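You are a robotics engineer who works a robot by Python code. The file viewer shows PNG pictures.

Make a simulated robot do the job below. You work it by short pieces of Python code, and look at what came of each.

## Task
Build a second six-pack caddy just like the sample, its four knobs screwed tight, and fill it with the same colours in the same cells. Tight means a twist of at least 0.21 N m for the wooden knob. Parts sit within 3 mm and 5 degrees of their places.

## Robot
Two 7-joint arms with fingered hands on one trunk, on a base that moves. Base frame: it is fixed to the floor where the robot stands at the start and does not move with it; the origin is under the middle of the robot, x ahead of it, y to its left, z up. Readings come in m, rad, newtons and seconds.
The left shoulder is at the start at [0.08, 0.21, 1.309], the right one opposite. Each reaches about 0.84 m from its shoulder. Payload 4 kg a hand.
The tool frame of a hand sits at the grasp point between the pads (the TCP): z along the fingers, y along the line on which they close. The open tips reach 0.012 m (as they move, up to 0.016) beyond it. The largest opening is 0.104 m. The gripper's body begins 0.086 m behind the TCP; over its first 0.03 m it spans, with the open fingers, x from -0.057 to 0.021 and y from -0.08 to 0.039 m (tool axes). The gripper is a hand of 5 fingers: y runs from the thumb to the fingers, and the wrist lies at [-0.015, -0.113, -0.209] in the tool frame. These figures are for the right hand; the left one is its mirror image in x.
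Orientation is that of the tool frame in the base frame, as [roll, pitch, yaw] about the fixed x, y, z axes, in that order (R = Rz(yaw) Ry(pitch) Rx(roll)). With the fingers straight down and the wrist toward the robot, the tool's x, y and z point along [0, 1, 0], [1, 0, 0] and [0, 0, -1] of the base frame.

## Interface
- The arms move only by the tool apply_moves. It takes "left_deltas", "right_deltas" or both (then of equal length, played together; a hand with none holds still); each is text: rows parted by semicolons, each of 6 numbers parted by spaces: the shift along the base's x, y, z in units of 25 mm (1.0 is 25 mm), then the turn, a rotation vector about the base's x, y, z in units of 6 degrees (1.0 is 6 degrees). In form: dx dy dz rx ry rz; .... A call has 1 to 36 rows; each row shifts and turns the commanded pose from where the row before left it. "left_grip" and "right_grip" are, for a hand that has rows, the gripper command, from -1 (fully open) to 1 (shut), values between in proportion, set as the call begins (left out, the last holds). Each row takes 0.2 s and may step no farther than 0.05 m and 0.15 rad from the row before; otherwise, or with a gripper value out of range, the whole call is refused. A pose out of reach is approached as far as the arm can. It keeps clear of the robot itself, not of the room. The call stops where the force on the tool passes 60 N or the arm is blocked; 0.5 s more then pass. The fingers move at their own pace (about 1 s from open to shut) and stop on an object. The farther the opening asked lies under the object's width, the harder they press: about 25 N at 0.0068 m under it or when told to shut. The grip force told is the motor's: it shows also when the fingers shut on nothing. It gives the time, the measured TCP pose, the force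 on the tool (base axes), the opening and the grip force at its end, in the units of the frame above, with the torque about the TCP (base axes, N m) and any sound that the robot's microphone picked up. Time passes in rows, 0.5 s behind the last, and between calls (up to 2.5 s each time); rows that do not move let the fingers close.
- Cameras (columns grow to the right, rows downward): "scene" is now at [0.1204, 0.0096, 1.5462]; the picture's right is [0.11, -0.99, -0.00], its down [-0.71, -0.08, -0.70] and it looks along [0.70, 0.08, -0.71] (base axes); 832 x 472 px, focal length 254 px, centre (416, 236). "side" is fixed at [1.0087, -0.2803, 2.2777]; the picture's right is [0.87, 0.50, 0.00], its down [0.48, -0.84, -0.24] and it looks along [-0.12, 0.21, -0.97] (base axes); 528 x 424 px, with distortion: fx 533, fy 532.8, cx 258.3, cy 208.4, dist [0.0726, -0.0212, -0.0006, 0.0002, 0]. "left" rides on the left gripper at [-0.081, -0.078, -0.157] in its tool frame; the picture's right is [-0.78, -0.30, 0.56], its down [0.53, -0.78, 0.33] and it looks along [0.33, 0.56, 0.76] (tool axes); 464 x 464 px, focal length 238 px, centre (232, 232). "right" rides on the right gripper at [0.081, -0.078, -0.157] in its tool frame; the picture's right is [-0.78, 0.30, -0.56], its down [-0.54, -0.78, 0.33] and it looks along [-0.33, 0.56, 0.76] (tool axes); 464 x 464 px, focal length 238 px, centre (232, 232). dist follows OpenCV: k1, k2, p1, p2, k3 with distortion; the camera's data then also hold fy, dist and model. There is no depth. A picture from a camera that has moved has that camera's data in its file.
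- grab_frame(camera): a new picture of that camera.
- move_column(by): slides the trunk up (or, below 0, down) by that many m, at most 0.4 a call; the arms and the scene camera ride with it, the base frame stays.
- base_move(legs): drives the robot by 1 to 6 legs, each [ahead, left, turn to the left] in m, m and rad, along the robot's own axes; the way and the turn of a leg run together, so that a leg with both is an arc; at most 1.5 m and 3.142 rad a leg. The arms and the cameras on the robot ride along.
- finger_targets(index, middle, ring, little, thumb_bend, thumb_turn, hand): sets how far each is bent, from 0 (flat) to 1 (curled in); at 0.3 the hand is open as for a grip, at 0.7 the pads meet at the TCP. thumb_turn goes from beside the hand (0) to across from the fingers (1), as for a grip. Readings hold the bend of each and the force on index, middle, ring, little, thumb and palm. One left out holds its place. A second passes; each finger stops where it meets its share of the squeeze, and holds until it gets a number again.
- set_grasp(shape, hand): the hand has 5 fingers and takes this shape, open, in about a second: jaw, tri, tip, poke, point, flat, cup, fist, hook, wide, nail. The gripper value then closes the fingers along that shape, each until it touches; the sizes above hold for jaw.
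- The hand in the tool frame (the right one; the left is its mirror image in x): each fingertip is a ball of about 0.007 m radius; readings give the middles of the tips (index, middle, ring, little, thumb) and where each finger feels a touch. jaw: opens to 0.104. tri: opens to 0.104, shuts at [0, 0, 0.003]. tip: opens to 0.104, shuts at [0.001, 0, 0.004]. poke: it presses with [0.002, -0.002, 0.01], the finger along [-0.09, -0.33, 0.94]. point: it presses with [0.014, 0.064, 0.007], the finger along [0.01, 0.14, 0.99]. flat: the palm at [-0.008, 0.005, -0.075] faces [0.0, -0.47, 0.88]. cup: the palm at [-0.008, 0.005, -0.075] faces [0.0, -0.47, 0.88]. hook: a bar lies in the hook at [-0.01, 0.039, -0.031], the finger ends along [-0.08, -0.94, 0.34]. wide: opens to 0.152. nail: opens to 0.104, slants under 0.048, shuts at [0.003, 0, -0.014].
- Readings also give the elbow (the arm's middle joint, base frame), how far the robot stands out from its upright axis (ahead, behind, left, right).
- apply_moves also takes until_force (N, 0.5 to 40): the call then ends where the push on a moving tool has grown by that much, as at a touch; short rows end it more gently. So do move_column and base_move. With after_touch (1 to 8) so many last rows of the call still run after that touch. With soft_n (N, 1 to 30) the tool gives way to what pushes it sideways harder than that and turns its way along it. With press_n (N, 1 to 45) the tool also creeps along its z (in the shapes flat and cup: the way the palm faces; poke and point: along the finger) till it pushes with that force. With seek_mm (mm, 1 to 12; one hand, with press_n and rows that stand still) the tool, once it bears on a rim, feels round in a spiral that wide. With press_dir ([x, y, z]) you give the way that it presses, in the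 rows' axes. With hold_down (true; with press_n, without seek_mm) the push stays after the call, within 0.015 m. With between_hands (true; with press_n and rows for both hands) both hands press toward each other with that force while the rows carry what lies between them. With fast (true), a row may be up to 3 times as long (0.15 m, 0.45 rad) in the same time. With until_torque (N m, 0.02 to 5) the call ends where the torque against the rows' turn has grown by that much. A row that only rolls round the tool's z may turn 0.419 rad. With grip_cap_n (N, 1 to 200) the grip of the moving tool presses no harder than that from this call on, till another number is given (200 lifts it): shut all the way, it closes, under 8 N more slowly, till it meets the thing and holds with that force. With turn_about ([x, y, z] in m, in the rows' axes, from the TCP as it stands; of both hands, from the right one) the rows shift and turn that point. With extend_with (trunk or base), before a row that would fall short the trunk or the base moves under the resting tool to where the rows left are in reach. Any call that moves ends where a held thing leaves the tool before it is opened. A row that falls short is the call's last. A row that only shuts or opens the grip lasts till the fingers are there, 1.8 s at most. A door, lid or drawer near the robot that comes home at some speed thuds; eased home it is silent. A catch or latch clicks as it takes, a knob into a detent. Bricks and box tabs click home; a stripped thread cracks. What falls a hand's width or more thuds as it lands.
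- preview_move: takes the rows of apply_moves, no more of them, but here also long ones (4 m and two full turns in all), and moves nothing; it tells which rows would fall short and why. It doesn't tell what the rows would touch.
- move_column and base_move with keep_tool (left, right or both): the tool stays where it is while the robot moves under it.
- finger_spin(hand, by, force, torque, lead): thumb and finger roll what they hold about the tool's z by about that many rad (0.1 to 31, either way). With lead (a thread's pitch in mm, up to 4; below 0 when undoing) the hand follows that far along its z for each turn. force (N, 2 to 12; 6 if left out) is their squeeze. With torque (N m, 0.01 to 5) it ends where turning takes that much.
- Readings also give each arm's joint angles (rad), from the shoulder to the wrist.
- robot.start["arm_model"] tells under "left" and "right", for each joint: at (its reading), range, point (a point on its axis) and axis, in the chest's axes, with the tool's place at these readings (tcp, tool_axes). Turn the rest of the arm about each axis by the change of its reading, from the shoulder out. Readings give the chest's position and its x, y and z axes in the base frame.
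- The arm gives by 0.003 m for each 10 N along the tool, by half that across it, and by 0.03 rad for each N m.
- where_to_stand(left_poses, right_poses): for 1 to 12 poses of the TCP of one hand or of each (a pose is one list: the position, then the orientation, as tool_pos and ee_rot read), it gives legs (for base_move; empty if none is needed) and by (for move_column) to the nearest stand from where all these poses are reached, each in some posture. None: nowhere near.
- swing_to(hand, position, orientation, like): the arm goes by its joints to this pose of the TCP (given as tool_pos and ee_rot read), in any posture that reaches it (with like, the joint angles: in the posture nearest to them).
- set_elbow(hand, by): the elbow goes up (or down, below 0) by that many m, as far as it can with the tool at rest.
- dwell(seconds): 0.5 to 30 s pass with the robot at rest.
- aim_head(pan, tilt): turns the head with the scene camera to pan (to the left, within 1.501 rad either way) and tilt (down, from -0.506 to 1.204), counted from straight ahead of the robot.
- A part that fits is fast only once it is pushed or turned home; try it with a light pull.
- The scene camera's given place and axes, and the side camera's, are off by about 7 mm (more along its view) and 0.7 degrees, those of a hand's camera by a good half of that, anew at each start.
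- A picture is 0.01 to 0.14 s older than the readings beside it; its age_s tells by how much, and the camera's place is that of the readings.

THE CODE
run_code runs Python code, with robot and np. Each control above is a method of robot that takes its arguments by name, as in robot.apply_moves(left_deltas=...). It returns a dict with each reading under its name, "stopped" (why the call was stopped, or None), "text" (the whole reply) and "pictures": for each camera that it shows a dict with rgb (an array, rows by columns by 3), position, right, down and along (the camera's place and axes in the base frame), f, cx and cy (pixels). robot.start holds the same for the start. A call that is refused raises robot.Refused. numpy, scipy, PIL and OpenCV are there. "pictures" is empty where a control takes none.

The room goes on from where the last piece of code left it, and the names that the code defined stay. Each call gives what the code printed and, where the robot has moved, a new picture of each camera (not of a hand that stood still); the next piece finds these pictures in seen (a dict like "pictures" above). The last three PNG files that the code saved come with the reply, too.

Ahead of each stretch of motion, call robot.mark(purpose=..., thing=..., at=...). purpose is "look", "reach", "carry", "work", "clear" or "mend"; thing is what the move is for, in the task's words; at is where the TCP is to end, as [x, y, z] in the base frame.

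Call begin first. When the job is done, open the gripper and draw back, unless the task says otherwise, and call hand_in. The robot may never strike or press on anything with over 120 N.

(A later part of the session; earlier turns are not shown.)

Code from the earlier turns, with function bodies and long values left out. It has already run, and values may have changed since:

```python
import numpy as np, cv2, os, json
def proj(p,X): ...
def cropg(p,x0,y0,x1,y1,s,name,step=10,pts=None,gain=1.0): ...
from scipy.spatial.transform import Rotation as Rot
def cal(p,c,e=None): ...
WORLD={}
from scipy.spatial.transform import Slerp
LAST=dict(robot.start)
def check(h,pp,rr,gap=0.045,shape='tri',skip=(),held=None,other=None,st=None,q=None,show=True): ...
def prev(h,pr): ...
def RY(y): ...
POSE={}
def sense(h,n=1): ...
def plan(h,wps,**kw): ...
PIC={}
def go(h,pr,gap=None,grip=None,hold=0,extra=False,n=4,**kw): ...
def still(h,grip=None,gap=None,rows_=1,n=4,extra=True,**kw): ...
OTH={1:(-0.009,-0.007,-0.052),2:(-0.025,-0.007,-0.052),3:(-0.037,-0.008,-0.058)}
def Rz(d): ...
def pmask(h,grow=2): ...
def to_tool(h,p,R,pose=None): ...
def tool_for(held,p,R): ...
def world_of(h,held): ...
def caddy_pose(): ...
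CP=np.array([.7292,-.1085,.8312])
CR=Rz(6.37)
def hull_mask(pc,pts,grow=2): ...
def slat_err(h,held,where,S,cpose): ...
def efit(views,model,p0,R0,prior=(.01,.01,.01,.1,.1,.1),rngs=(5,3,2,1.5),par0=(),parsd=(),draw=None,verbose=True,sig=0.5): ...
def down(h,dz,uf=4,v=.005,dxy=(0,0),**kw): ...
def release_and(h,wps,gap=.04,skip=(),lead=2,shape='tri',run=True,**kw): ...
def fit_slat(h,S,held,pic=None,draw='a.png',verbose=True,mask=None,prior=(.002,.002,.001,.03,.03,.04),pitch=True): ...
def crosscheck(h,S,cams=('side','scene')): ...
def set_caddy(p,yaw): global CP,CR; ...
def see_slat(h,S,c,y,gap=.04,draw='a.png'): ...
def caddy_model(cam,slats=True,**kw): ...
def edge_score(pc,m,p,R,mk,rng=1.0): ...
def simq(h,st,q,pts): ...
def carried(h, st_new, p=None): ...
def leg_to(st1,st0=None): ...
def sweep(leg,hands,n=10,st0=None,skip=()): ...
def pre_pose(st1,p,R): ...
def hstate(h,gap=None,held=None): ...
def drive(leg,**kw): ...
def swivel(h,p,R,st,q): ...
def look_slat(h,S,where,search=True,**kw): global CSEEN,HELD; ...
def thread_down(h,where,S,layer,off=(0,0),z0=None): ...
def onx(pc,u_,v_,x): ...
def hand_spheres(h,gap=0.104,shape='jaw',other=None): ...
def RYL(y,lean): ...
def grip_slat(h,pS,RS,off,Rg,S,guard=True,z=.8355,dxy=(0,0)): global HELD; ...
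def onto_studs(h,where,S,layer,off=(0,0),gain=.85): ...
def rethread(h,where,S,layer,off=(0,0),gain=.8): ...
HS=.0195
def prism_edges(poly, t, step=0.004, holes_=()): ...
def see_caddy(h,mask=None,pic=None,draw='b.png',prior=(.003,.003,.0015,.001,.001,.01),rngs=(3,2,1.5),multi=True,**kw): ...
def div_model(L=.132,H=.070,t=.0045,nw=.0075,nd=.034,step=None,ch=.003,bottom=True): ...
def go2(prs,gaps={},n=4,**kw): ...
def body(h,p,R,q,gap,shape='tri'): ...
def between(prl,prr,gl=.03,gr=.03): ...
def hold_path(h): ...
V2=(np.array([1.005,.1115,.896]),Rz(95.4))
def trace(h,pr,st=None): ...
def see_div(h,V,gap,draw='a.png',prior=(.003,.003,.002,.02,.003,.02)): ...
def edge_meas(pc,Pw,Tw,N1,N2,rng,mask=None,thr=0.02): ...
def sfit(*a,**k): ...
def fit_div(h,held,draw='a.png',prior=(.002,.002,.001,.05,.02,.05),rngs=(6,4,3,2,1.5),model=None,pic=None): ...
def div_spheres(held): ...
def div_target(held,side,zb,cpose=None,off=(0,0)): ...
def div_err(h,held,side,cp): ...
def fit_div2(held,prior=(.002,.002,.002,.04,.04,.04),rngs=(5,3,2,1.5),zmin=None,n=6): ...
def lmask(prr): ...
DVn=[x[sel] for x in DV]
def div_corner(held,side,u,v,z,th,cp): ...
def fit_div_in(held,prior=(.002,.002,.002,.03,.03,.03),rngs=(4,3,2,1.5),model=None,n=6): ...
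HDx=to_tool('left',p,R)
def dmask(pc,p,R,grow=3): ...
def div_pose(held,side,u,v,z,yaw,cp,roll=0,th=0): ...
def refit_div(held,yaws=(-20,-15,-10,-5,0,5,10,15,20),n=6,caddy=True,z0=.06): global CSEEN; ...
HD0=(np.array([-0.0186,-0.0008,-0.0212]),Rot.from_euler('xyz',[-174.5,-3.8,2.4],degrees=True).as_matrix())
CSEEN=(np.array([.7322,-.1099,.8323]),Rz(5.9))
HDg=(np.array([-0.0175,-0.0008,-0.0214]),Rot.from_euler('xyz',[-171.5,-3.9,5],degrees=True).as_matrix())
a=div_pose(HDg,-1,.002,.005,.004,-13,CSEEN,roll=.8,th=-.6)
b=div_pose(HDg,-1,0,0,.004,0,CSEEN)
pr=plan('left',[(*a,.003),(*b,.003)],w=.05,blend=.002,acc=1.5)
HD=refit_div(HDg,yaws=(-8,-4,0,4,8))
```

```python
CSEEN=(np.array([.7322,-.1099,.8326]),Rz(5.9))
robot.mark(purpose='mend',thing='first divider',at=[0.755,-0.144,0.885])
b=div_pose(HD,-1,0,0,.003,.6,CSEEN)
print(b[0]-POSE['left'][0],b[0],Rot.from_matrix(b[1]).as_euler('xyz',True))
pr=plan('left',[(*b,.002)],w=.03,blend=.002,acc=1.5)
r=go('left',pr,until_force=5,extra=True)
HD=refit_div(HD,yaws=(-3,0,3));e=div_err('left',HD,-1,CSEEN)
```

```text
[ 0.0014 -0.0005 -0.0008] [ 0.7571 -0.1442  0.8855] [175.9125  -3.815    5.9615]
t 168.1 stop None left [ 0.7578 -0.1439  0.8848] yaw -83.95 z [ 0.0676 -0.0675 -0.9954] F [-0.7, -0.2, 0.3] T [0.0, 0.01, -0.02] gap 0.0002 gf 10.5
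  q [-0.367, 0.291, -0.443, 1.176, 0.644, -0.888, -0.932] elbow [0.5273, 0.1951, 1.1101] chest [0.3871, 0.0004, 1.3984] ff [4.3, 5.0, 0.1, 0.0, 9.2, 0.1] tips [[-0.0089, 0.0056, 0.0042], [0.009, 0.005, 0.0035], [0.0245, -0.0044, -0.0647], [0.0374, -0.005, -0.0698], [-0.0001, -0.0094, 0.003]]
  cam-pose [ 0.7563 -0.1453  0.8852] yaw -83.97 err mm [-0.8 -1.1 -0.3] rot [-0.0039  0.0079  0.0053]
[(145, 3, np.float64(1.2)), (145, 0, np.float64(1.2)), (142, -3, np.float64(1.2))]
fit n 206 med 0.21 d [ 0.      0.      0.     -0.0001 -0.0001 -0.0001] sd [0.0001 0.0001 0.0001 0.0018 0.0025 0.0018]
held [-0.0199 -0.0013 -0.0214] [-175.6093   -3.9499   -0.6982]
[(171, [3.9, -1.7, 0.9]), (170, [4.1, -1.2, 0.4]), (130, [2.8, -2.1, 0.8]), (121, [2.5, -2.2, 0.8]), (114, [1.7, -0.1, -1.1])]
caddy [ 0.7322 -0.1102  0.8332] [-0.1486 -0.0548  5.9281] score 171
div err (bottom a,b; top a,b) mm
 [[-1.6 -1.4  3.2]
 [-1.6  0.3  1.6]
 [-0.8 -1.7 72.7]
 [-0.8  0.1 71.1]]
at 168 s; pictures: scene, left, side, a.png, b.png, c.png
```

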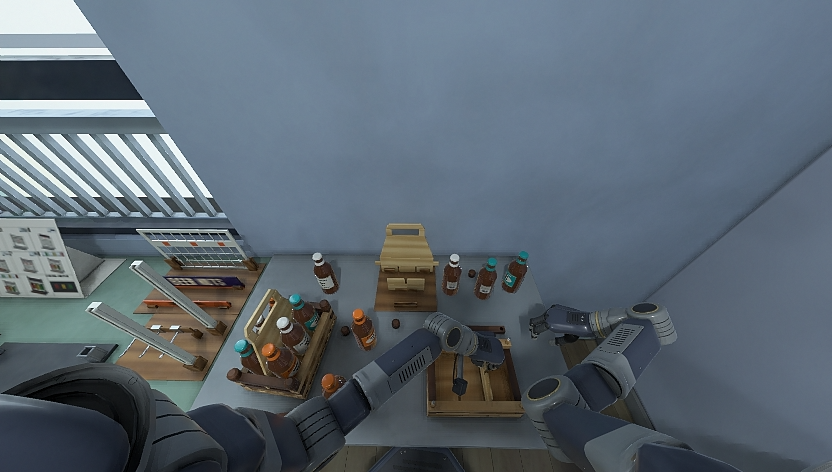

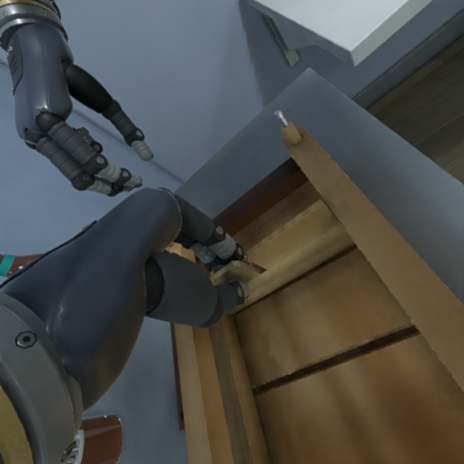

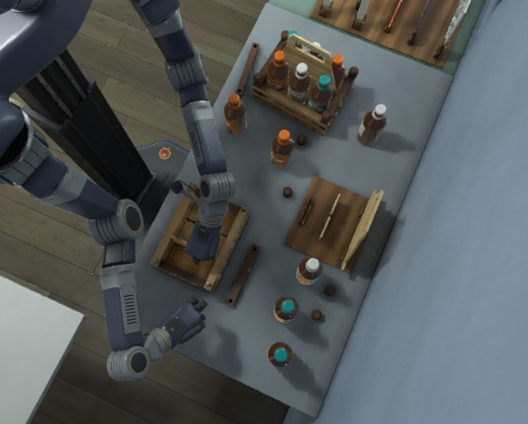

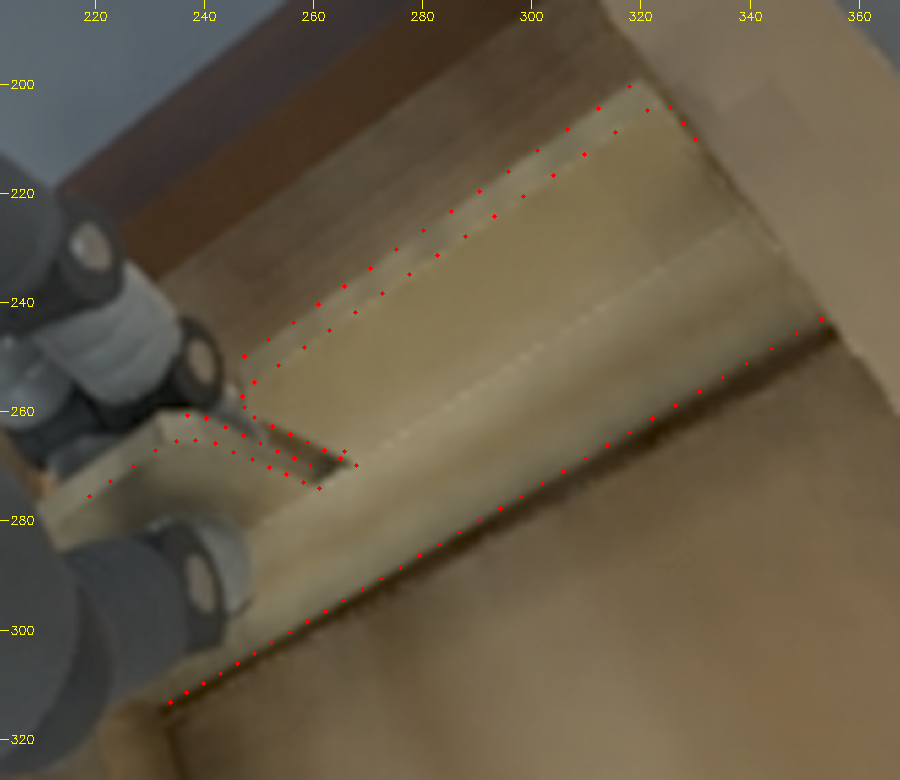

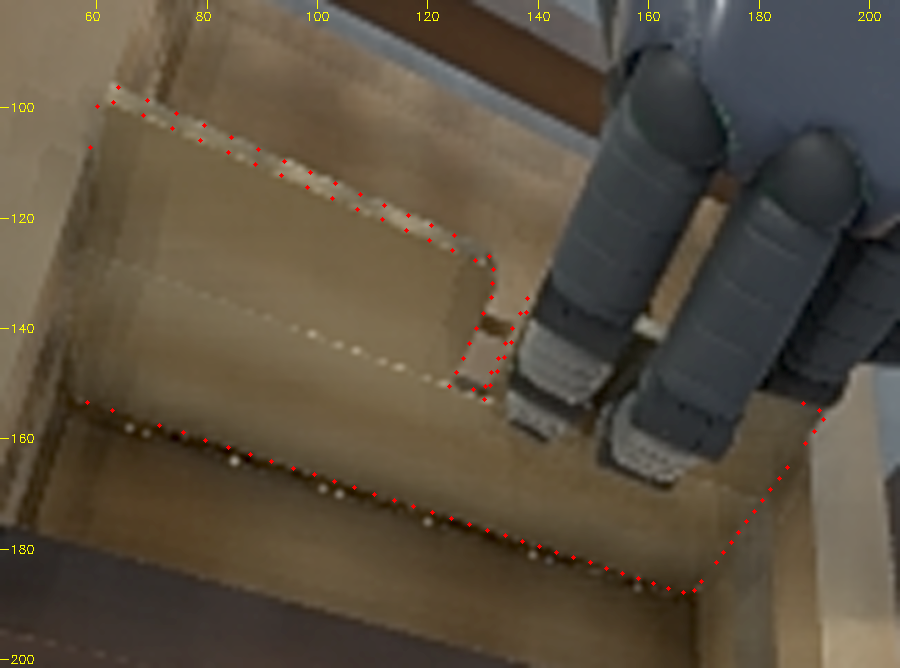

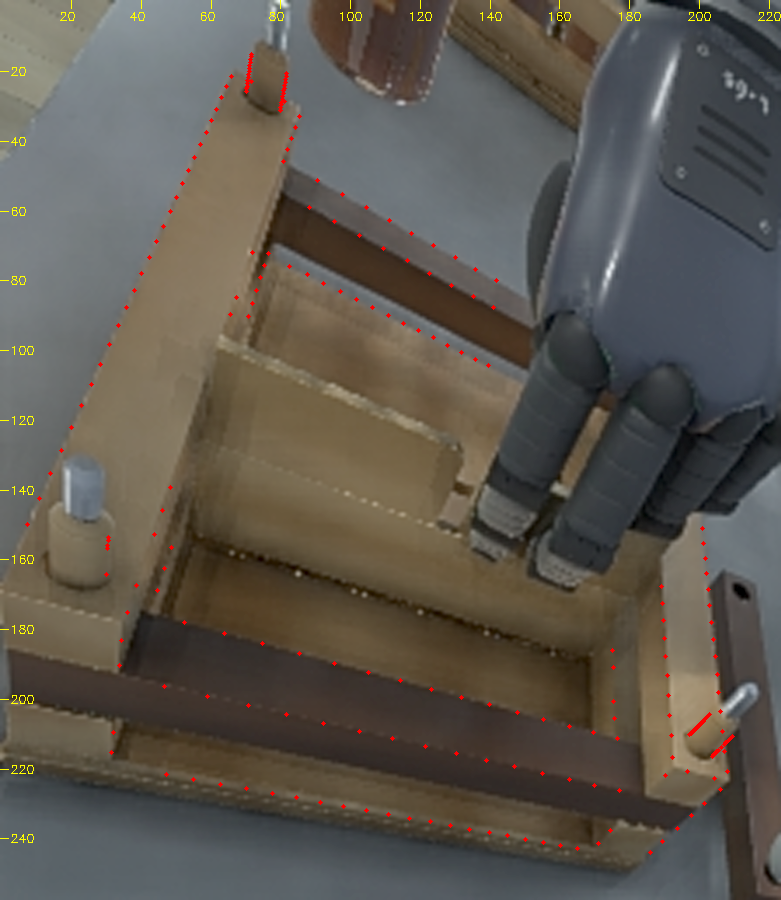

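```python
from scipy.ndimage import map_coordinates
def vprof(pc,u,v0,cp,du=.006,half=.012,z=0):
    vs=np.arange(-half,half,.0002);g=pc['rgb'].astype(float).mean(2);acc=0
    for uu in np.linspace(u-du,u+du,13):
        P_=np.stack([np.full_like(vs,uu),v0+vs,np.full_like(vs,z)],1)@cp[1].T+cp[0];uv=proj(pc,P_);acc=acc+map_coordinates(g,[uv[:,1],uv[:,0]],order=3)
    return vs,acc/13
def strip(pc,u,v0,cp,**k):
    vs,I=vprof(pc,u,v0,cp,**k);i=int(I.argmin());gr=np.gradient(I);a=int(gr[:i+1].argmin());b=i+int(gr[i:].argmax())
    c=cp[1].T@(pc['position']-cp[0]);return vs[a]*1e3,vs[b]*1e3,I[i],(c[1]-v0)/c[2]
cp=(np.array([.7322,-.1099,.8323]),Rz(5.9))
for h in('left','right'):
    pc=cal(PIC[h],h)
    for u in(-.045,-.02,.01,.04,.052): print(h,u,np.round(strip(pc,u,-.034,cp),2),' other groove',np.round(strip(pc,u,.034,cp),2))
```

```text
left -0.045 [-1.4   3.4  16.09  0.43]  other groove [-2.6   3.2  16.12  0.08]
left -0.02 [-0.4   3.6  22.64  0.43]  other groove [-2.4   3.2  25.19  0.08]
left 0.01 [ 0.    3.   16.83  0.43]  other groove [-2.2   3.4  17.95  0.08]
left 0.04 [ 0.4   2.8  20.62  0.43]  other groove [-2.2   3.4  18.19  0.08]
left 0.052 [ 0.6   2.8  15.94  0.43]  other groove [-2.    3.6  15.29  0.08]
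right -0.045 [-2.6   0.   11.18 -0.91]  other groove [-10.4   11.8   62.96  -1.19]
right -0.02 [-2.    0.   14.52 -0.91]  other groove [-11.4   11.8   63.74  -1.19]
right 0.01 [-2.2   0.4   8.34 -0.91]  other groove [-3.2   4.2  40.88 -1.19]
right 0.04 [-1.2   0.8  17.74 -0.91]  other groove [ 3.6   8.4  20.02 -1.19]
right 0.052 [-5.4   0.6  18.53 -0.91]  other groove [-3.2  11.8  21.93 -1.19]
at 168 s; pictures: none, as the robot has not moved
```

```python
def nudge(h,piv,dt,yaw=0,roll=0,pitch=0,base=None):
    p,R=base or POSE[h];Q=CR@Rot.from_euler('xyz',[roll,pitch,yaw],degrees=True).as_matrix()@CR.T;return piv+Q@(p-piv)+CR@np.array(dt),Q@R
pd,Rd=world_of('left',HD);piv=pd+Rd@[0,0,-.0695]
robot.mark(purpose='carry',thing='first divider',at=[0.757,-0.1445,0.877])
a=nudge('left',piv,[.0007,.0013,-.0015],yaw=-.9,pitch=-.3);c=(a[0]-[0,0,.008],a[1])
pr=plan('left',[(*a,.0012),(*c,.0015)],w=.008,blend=.001,acc=1)
r=go('left',pr,until_force=3,extra=True)
HD=refit_div(HD,yaws=(-2,0,2),caddy=False);e=div_err('left',HD,-1,CSEEN)
for h in('left','right'):
    pc=cal(PIC[h],h)
    for u in(-.045,.01,.045): print(h,u,np.round(strip(pc,u,-.034,cp),2))
```

```text
t 170.7 stop stopped in row 9 (left hand): the force on the tool changed by as much as was asked; the commanded pose now lies on the row's line, as far along as the tool got left [ 0.7577 -0.1413  0.8778] yaw -85.11 z [ 0.0719 -0.0643 -0.9953] F [-0.4, 0.0, -0.4] T [0.02, -0.01, 0.01] gap 0.0001 gf 10.0
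  q [-0.363, 0.295, -0.445, 1.145, 0.663, -0.874, -0.974] elbow [0.5305, 0.1965, 1.1069] chest [0.3871, 0.0004, 1.3983] ff [4.5, 4.9, 0.1, 0.0, 9.4, 0.0] tips [[-0.0089, 0.0056, 0.0042], [0.009, 0.005, 0.0035], [0.0245, -0.0044, -0.0647], [0.0374, -0.005, -0.0698], [-0.0001, -0.0094, 0.003]]
  cam-pose [ 0.7578 -0.1437  0.8784] yaw -84.98 err mm [1.2 0.6 2.6] rot [ 0.0021 -0.0035 -0.0012]
[(103, 0, np.float64(1.8)), (102, 2, np.float64(1.8)), (101, -2, np.float64(1.9))]
fit n 176 med 0.27 d [ 0.     -0.      0.      0.0001 -0.0008  0.0003] sd [0.0001 0.0001 0.0001 0.0021 0.0031 0.0024]
held [-0.0197  0.0007 -0.0245] [-174.6868   -1.8296   -2.1178]
div err (bottom a,b; top a,b) mm
 [[ 3.  -0.9 -3.3]
 [ 2.9  2.2  0.9]
 [ 0.8 -2.4 66.2]
 [ 0.7  0.7 70.4]]
left -0.045 [ 2.2   3.8  32.2   0.46]
left 0.01 [ 2.4   4.2  34.78  0.46]
left 0.045 [-4.6   5.6  39.56  0.46]
right -0.045 [-3.2   0.4  15.5  -0.91]
right 0.01 [-3.    0.4  19.29 -0.91]
right 0.045 [-3.    1.   17.62 -0.91]
at 171 s; pictures: scene, left, side, a.png, b.png
```

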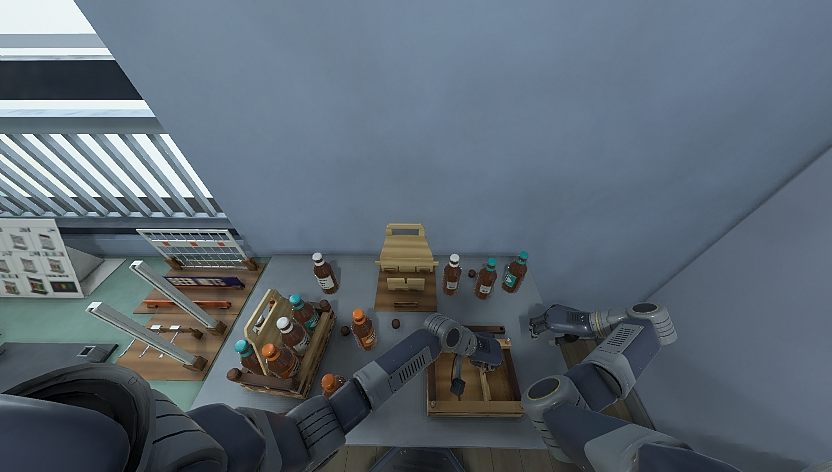

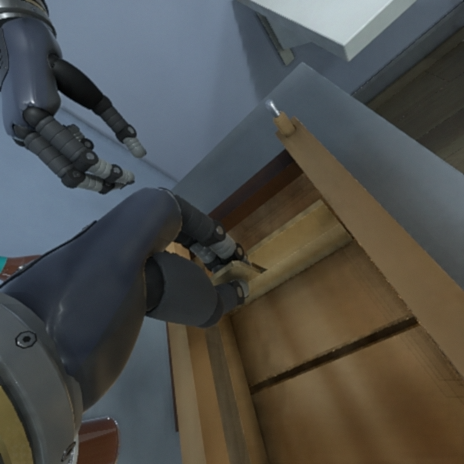

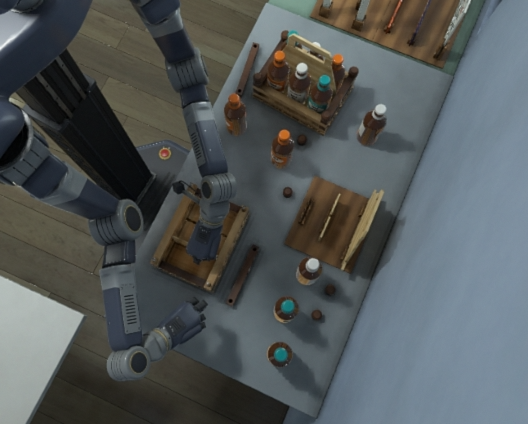

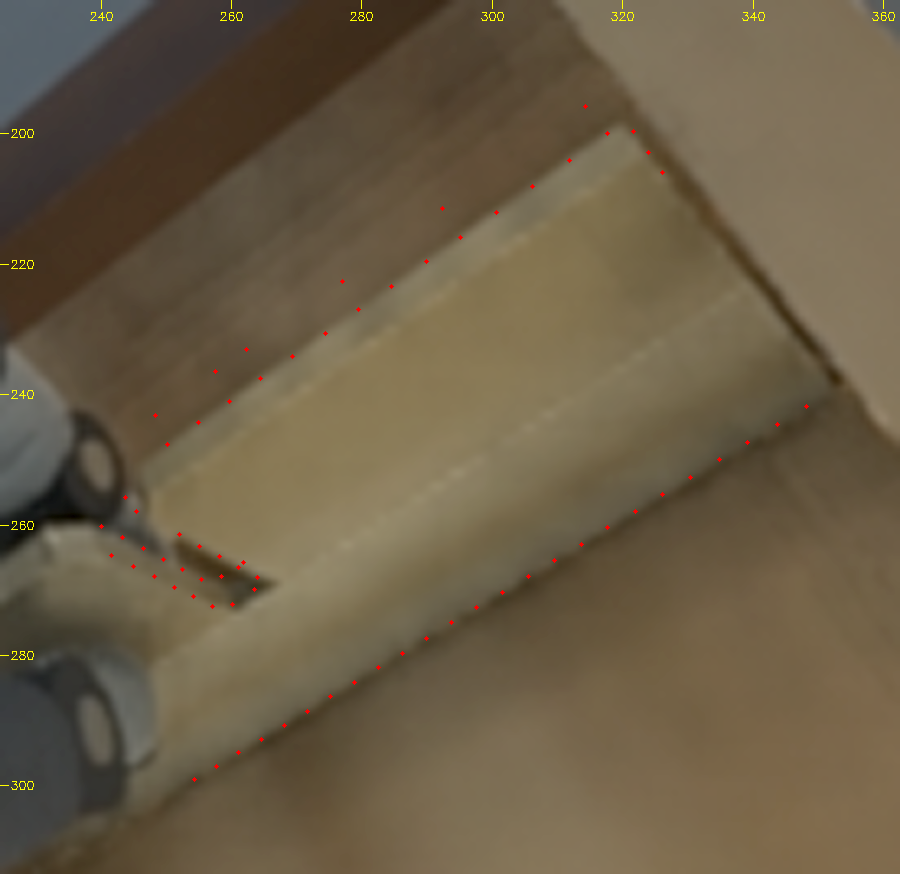

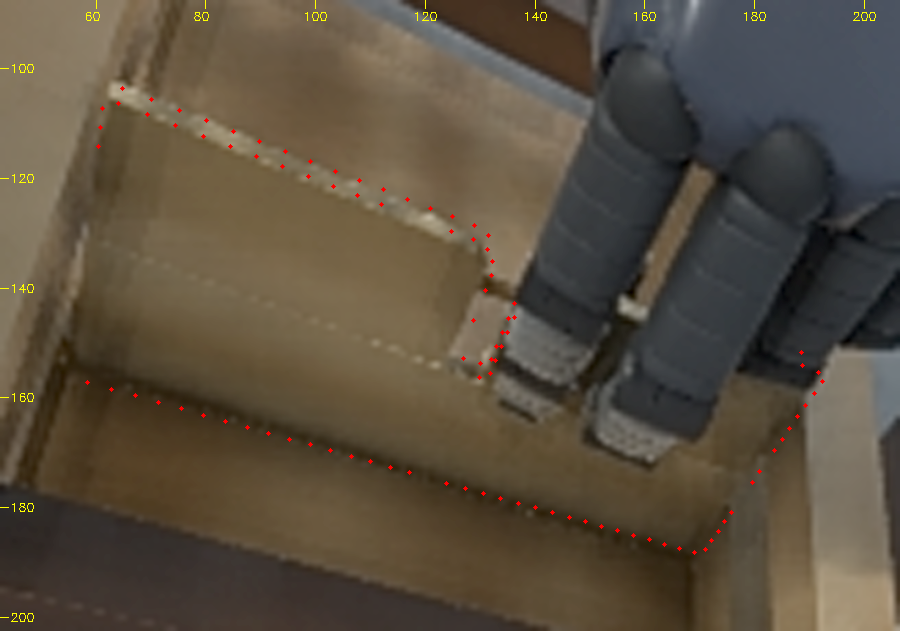

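```python
HD=(np.array([-0.0199,-0.0013,-0.0214]),Rot.from_euler('xyz',[-175.6,-3.95,-0.7],degrees=True).as_matrix())
robot.mark(purpose='work',thing='first divider',at=[0.7578,-0.1437,0.876])
r=down('left',.005,uf=6,v=.0012)
e=div_err('left',HD,-1,(np.array([.7322,-.1099,.8323]),Rz(5.9)))
cropg(PIC['left'],200,180,380,330,5,'a.png',10,gain=1.5)
PIC['right']=sense('right',6);cropg(PIC['right'],30,60,210,210,5,'b.png',10,gain=1.5)
```

```text
t 172.5 stop stopped in row 6 (left hand): the force on the tool changed by as much as was asked; the commanded pose now lies on the row's line, as far along as the tool got left [ 0.7571 -0.142   0.8754] yaw -85.00 z [ 0.072  -0.0642 -0.9953] F [0.4, -0.1, 0.3] T [0.03, -0.01, 0.01] gap 0.0 gf 10.0
  cam-pose [ 0.7576 -0.1451  0.876 ] yaw -85.02 err mm [-0.2 -1.4  2.6] rot [-0.0009 -0.0009 -0.0005]
div err (bottom a,b; top a,b) mm
 [[ 0.2 -0.1 -5.9]
 [ 0.2 -0.6 -6.1]
 [ 0.3 -0.3 63.6]
 [ 0.3 -0.8 63.4]]
at 172 s; pictures: scene, side, a.png, b.png
```

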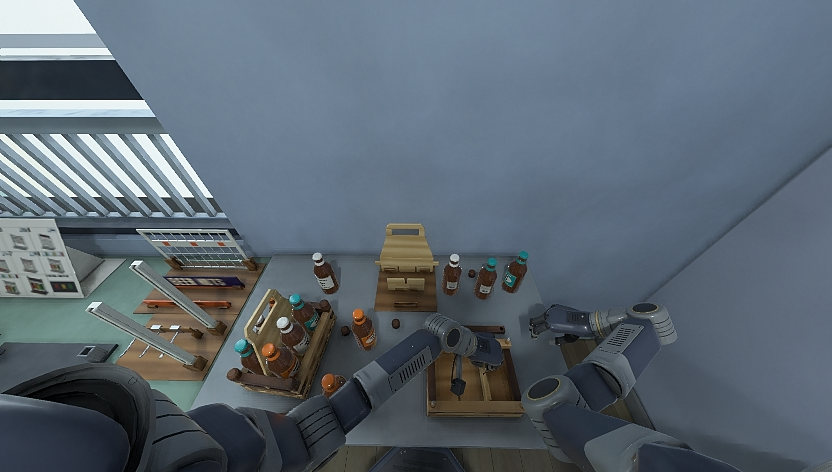

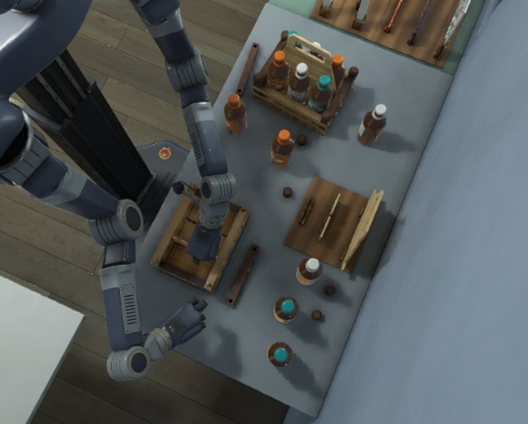

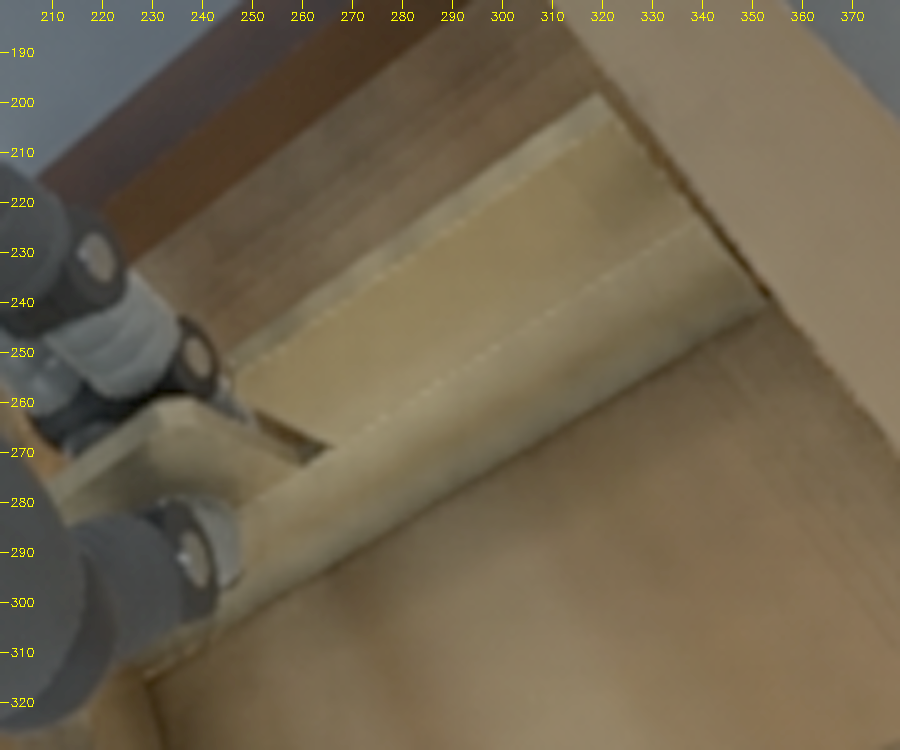

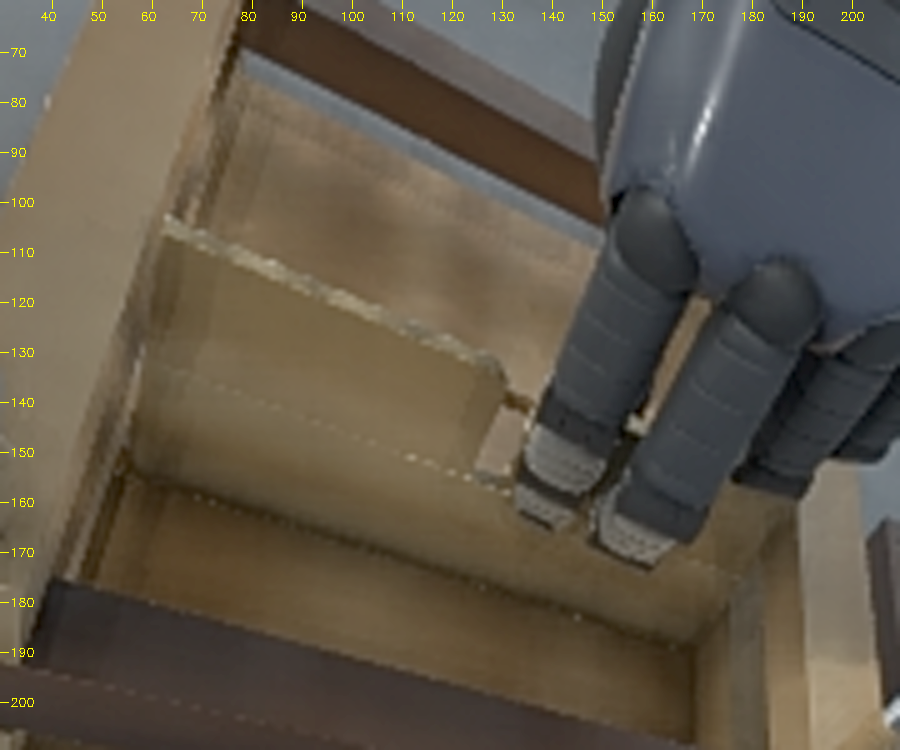

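```python
set_caddy(np.array([.7322,-.1099,.8323]),5.9)
CSEEN=(CP.copy(),CR.copy())
WORLD['d1']=('box',CP+CR@[0,-.034,.029],np.radians(5.9),np.array([.066,.002,.0345]))
p,R=POSE['left']
g2=V2[0]+.02*V2[1][:,0];print(g2)
Rm=Slerp([0,1],Rot.from_matrix([R,RY(5.4)]))
wps=[(p+[0,0,.05],R,.02),([.80,-.085,.975],Rm(.25).as_matrix()),([.965,.10,.975],Rm(.92).as_matrix()),([g2[0]-.002,g2[1],.935],RY(5.4),.03),([g2[0],g2[1],.905],RY(5.4),.02)]
pr,cl=release_and('left',wps,gap=.03,skip=('d1',),v=.04,w=.12,blend=.025)
between(pr,hold_path('right'),.03,.03);prev('left',pr)
```

```text
[1.0031 0.1314 0.896 ]
rows 20 ikerr 0.000 marg 0.90 q_end [-0.13  0.52 -0.09  0.93 -0.19 -0.84  0.4 ] [(0.012, 'v2', 'f0', 20), (0.023, 'sl5', 'f1', 1), (0.024, 'panel', 'f1', 19), (0.024, 'panel2', 'f1', 19)]
between arms 0.077
every row is in reach
at 172 s; pictures: scene, side
```

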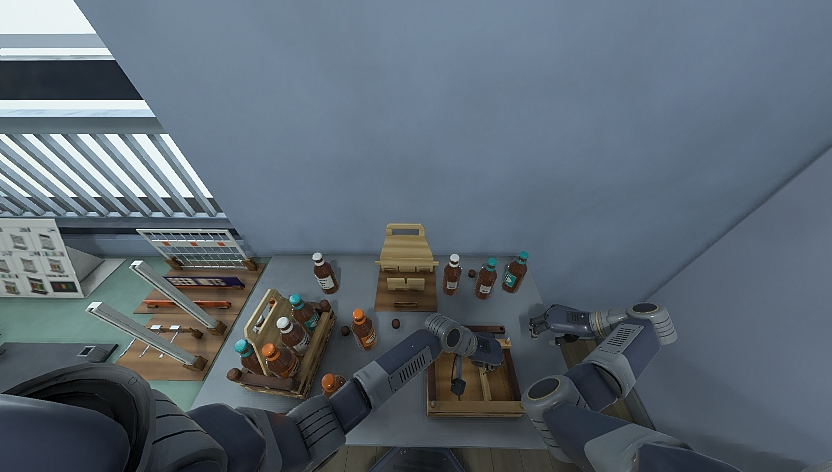

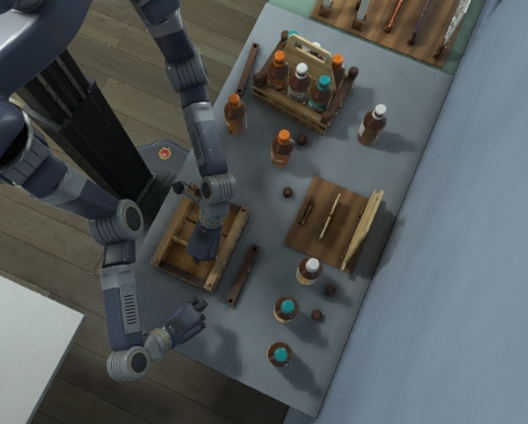

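```python
robot.mark(purpose='reach',thing='second divider',at=[g2[0],g2[1],.874])
r=go('left',pr,gap=.03,extra=True)
V2n=see_div('left',V2,.03)
PIC['right']=sense('right',6);prr=cal(PIC['right'],'right')
DVs=div_model(L=.132,H=.0635,t=.004,nw=.0067,nd=.034)
p,R,_=efit([(prr,pmask('right'))],DVs,CP+CR@[0,-.034,.0635],CR,prior=(.002,.003,.0005,.1,.005,.01),rngs=(6,4,3,2,1.5),draw=['b.png']);print(CR.T@(p-CP),Rot.from_matrix(CR.T@R).as_euler('xyz',True))
```

```text
t 178.2 stop None left [1.0045 0.1324 0.9043] yaw 5.05 z [-0.001   0.0049 -1.    ] F [0.3, 0.5, 0.2] T [-0.01, -0.01, -0.01] gap 0.029 gf 0.0
  q [-0.133, 0.518, -0.087, 0.946, -0.19, -0.852, 0.386] elbow [0.5911, 0.1977, 1.127] chest [0.3872, 0.0005, 1.3992] ff [0.0, 0.1, 0.0, 0.0, 0.1, 0.0] tips [[-0.0086, 0.0219, 0.0043], [0.0091, 0.0227, 0.0044], [0.0249, -0.0063, -0.0541], [0.0358, -0.0089, -0.0621], [-0.0006, -0.0226, 0.0019]]
  cam-pose [1.0039 0.1316 0.9036] yaw 5.16 err mm [ 0.8  0.2 -1.4] rot [ 0.0049  0.0017 -0.0042]
fit n 124 med 0.13 d [-0.0009 -0.0003 -0.0013 -0.0577  0.0006  0.002 ] sd [0.0001 0.0002 0.0005 0.0022 0.0025 0.0025]
[1.0054 0.1106 0.8947] [-3.3065  0.0359 95.5115]
fit n 124 med 0.27 d [ 0.0012  0.0018  0.0002  0.0061  0.0012 -0.0005] sd [0.0002 0.0005 0.0004 0.0059 0.0035 0.0047]
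[ 0.0012 -0.0322  0.0637] [ 0.3505  0.069  -0.0302]
at 178 s; pictures: scene, left, side, a.png, b.png
```

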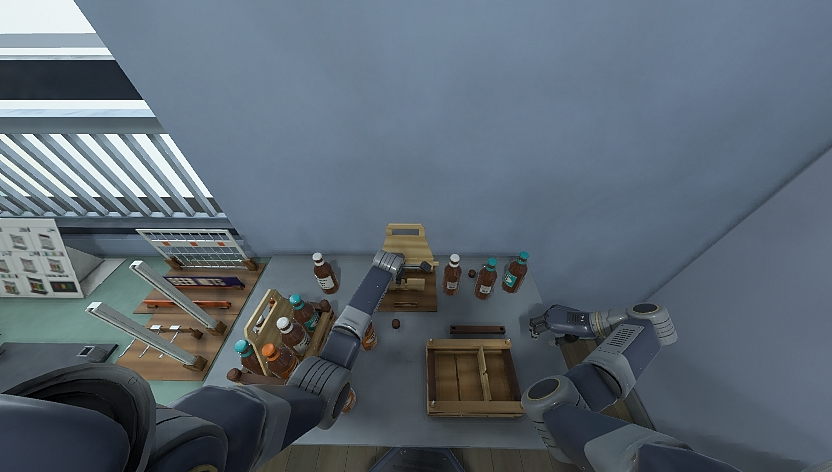

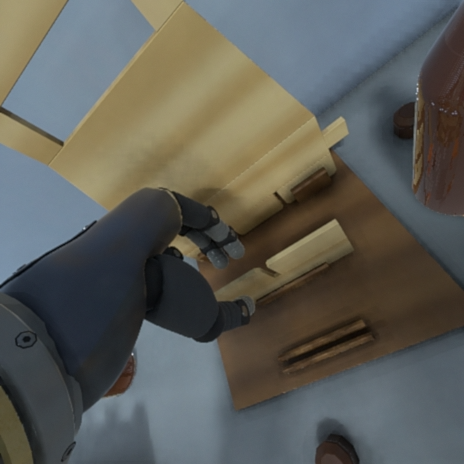

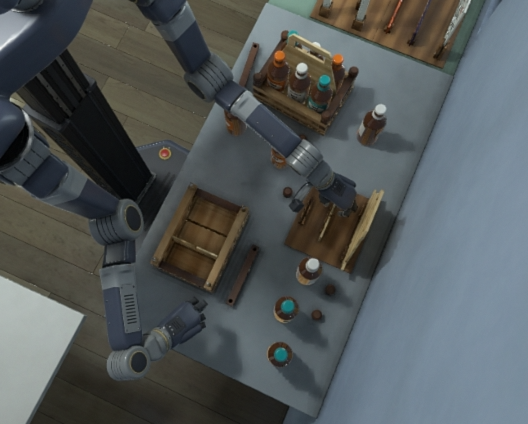

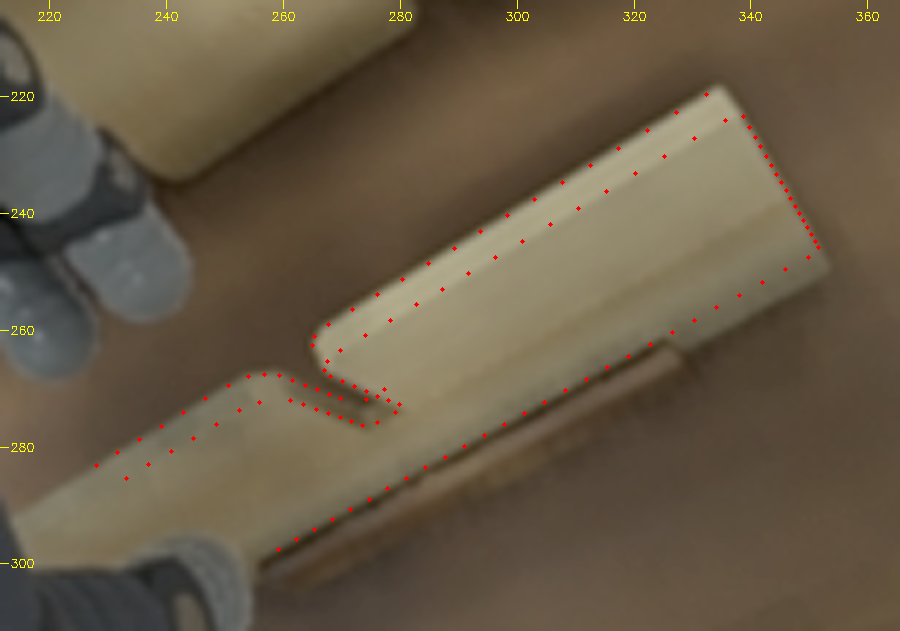

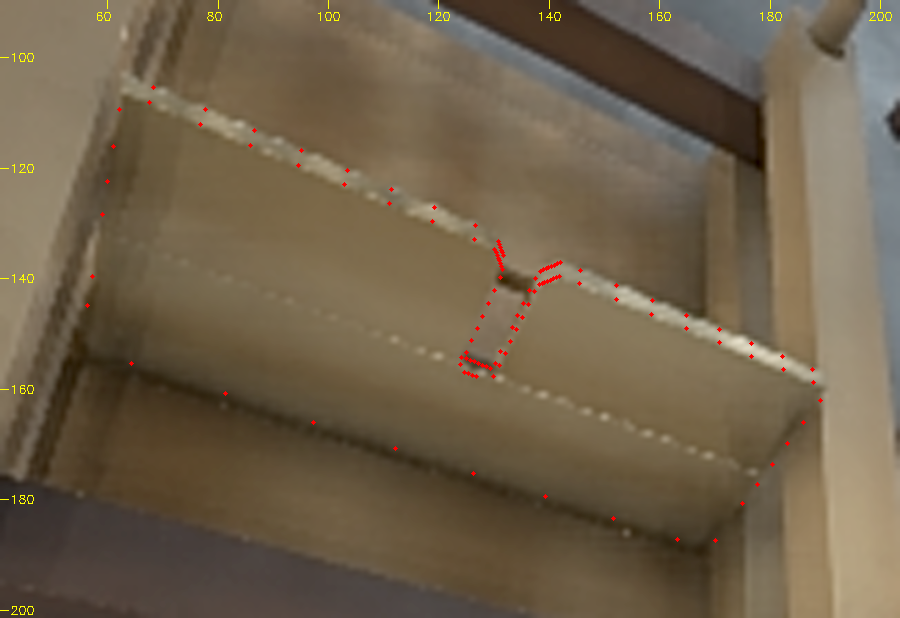

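```python
V2=(np.array([1.0054,.1106,.8953]),Rz(95.5))
g2=V2[0]+.02*V2[1][:,0]
robot.mark(purpose='reach',thing='second divider',at=[g2[0],g2[1],.874])
pr=plan('left',[([g2[0]+.0005,g2[1],.874],RY(5.5))],v=.012,acc=1.5)
check('left',*pr,gap=.03,other=OTH,skip=('v2',))
r=go('left',pr)
h0=to_tool('left',*V2)
r=still('left',grip=1,grip_cap_n=10)
print(h0[0],Rot.from_matrix(h0[1]).as_euler('xyz',True))
cropg(PIC['left'],200,180,380,330,5,'a.png',10,gain=1.5)
```

```text
rows 4 ikerr 0.000 marg 0.77 q_end [-0.14  0.54 -0.09  0.8  -0.22 -0.73  0.44] [(0.023, 'panel', 'f1', 1), (0.023, 'panel2', 'f1', 1), (0.032, 'panel3', 'f1', 4), (0.058, 'O2', 'fore', 4)]
t 179.3 stop None left [1.0033 0.134  0.8762] yaw 5.63 z [-0.0054 -0.0025 -1.    ] F [0.0, 0.3, 0.5] T [-0.02, 0.02, -0.01] gap 0.029 gf 0.1
  cam-pose [1.0025 0.1325 0.8761] yaw 5.64 err mm [-1.5  2.   2.1] rot [-0.0018  0.003   0.0025]
t 181.0 stop None left [1.0035 0.1339 0.8761] yaw 5.63 z [-0.0054 -0.0025 -1.    ] F [1.5, -0.1, -0.7] T [0.03, -0.05, -0.02] gap 0.0015 gf 10.5
  q [-0.136, 0.525, -0.086, 0.838, -0.209, -0.752, 0.424] elbow [0.5934, 0.1956, 1.1286] chest [0.3877, 0.0006, 1.3991] ff [4.7, 4.4, 0.0, 0.1, 8.4, 0.0] tips [[-0.0093, 0.0046, 0.0038], [0.0087, 0.0054, 0.0045], [0.0253, -0.007, -0.0577], [0.0355, -0.0085, -0.0642], [0.0002, -0.0089, 0.0017]]
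  cam-pose [1.0026 0.1325 0.876 ] yaw 5.63
[-0.0221  0.0007 -0.0191] [179.8188   0.0845   0.1442]
at 181 s; pictures: scene, left, side, a.png
```

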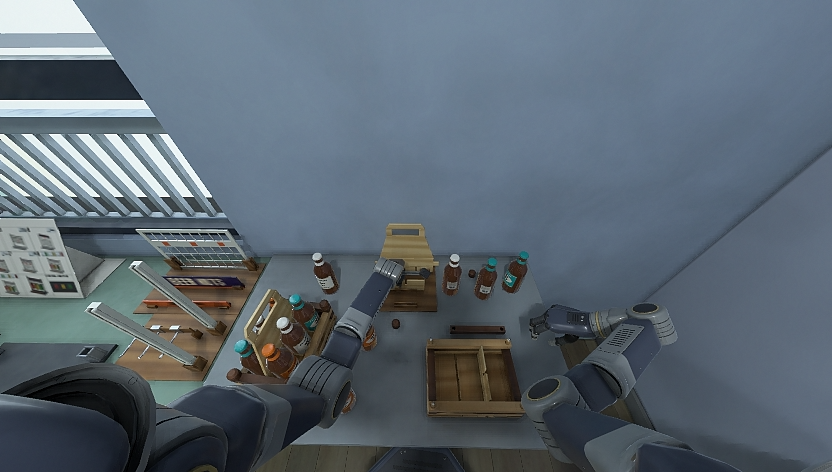

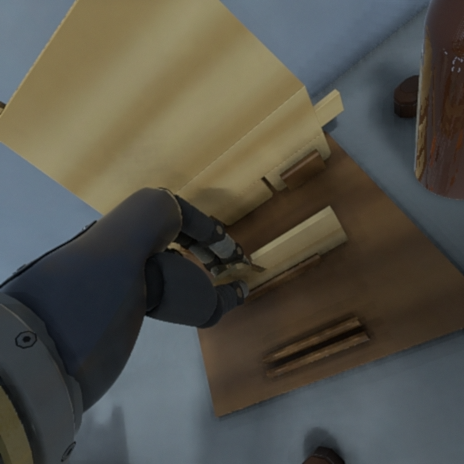

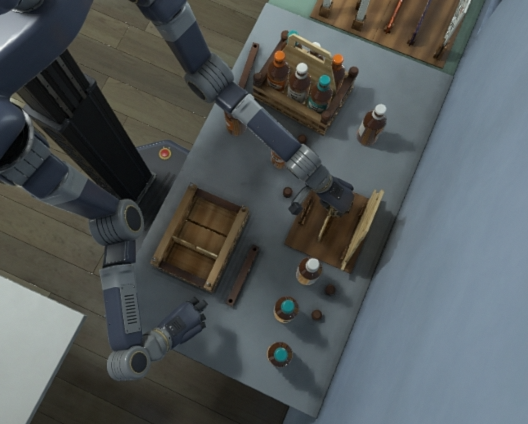

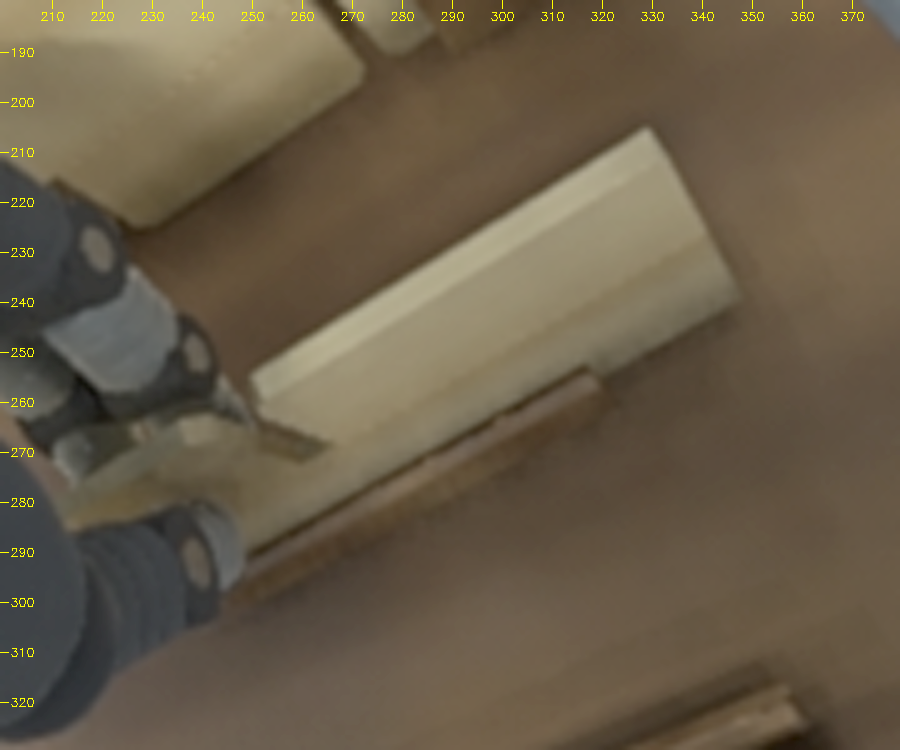

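```python
HD=(np.array([-0.0221,-0.001,-0.0191]),Rot.from_euler('xyz',[-179,0.1,0.1],degrees=True).as_matrix())
WORLD.pop('v2',None)
p,R=POSE['left'];tp,tR=div_target(HD,1,3*HS+.008,CSEEN);print(tp)
sl_=Slerp([0,1],Rot.from_matrix([R,tR]))
wps=[(p+[0,0,.03],R,.012),(p+[-.012,0,.075],R),([.90,.06,.992],sl_(.36).as_matrix())]
pr=plan('left',wps,v=.035,w=.11,blend=.02)
cl,_=check('left',*pr,gap=.004,held=div_spheres(HD),other=OTH);between(pr,hold_path('right'),.004,.03)
if cl>.01:
    robot.mark(purpose='carry',thing='second divider',at=list(tp))
    r=go('left',pr,extra=True)
    HD=fit_div('left',HD,prior=(.003,.003,.002,.08,.04,.05));HD=fit_div('left',HD,prior=(.003,.003,.001,.08,.05,.05),rngs=(3,2,1.5))
```

```text
[ 0.7508 -0.0751  0.9492]
rows 11 ikerr 0.000 marg 0.81 q_end [-0.11  0.29 -0.17  1.53  0.17 -1.18 -0.19] [(0.03, 'panel', 'f1', 1), (0.03, 'panel2', 'f1', 1), (0.041, 'panel3', 'f1', 1), (0.061, 'O2', 'fore', 1)]
between arms 0.205
t 183.6 stop None left [0.8994 0.0584 0.9921] yaw -26.86 z [ 0.0063 -0.0066 -1.    ] F [0.4, 0.6, -0.2] T [0.04, 0.01, -0.01] gap 0.002 gf 9.9
  q [-0.119, 0.29, -0.171, 1.539, 0.173, -1.178, -0.188] elbow [0.5272, 0.2092, 1.1053] chest [0.3867, 0.0005, 1.3992] ff [4.6, 4.5, 0.0, 0.0, 9.0, 0.1] tips [[-0.0093, 0.0046, 0.0038], [0.0094, 0.0056, 0.0038], [0.0252, -0.0038, -0.0665], [0.0367, -0.0063, -0.0703], [0.0002, -0.0089, 0.0017]]
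  cam-pose [0.8991 0.0574 0.9905] yaw -26.87 err mm [-0.9 -2.6 -1.5] rot [-0.0017 -0.0043 -0.0041]
fit n 81 med 0.05 d [ 0.0008  0.0003  0.      0.0125  0.0051 -0.0019] sd [0.0001 0.0003 0.0005 0.0025 0.004  0.0035]
held [-0.0213 -0.0013 -0.0191] [-178.2811   -0.1953    0.2037]
fit n 81 med 0.05 d [ 0.      0.      0.      0.      0.0001 -0.0001] sd [0.0001 0.0002 0.0004 0.0025 0.0039 0.0035]
held [-0.0213 -0.0013 -0.0191] [-178.281    -0.1999    0.2066]
at 184 s; pictures: scene, left, side, a.png
```

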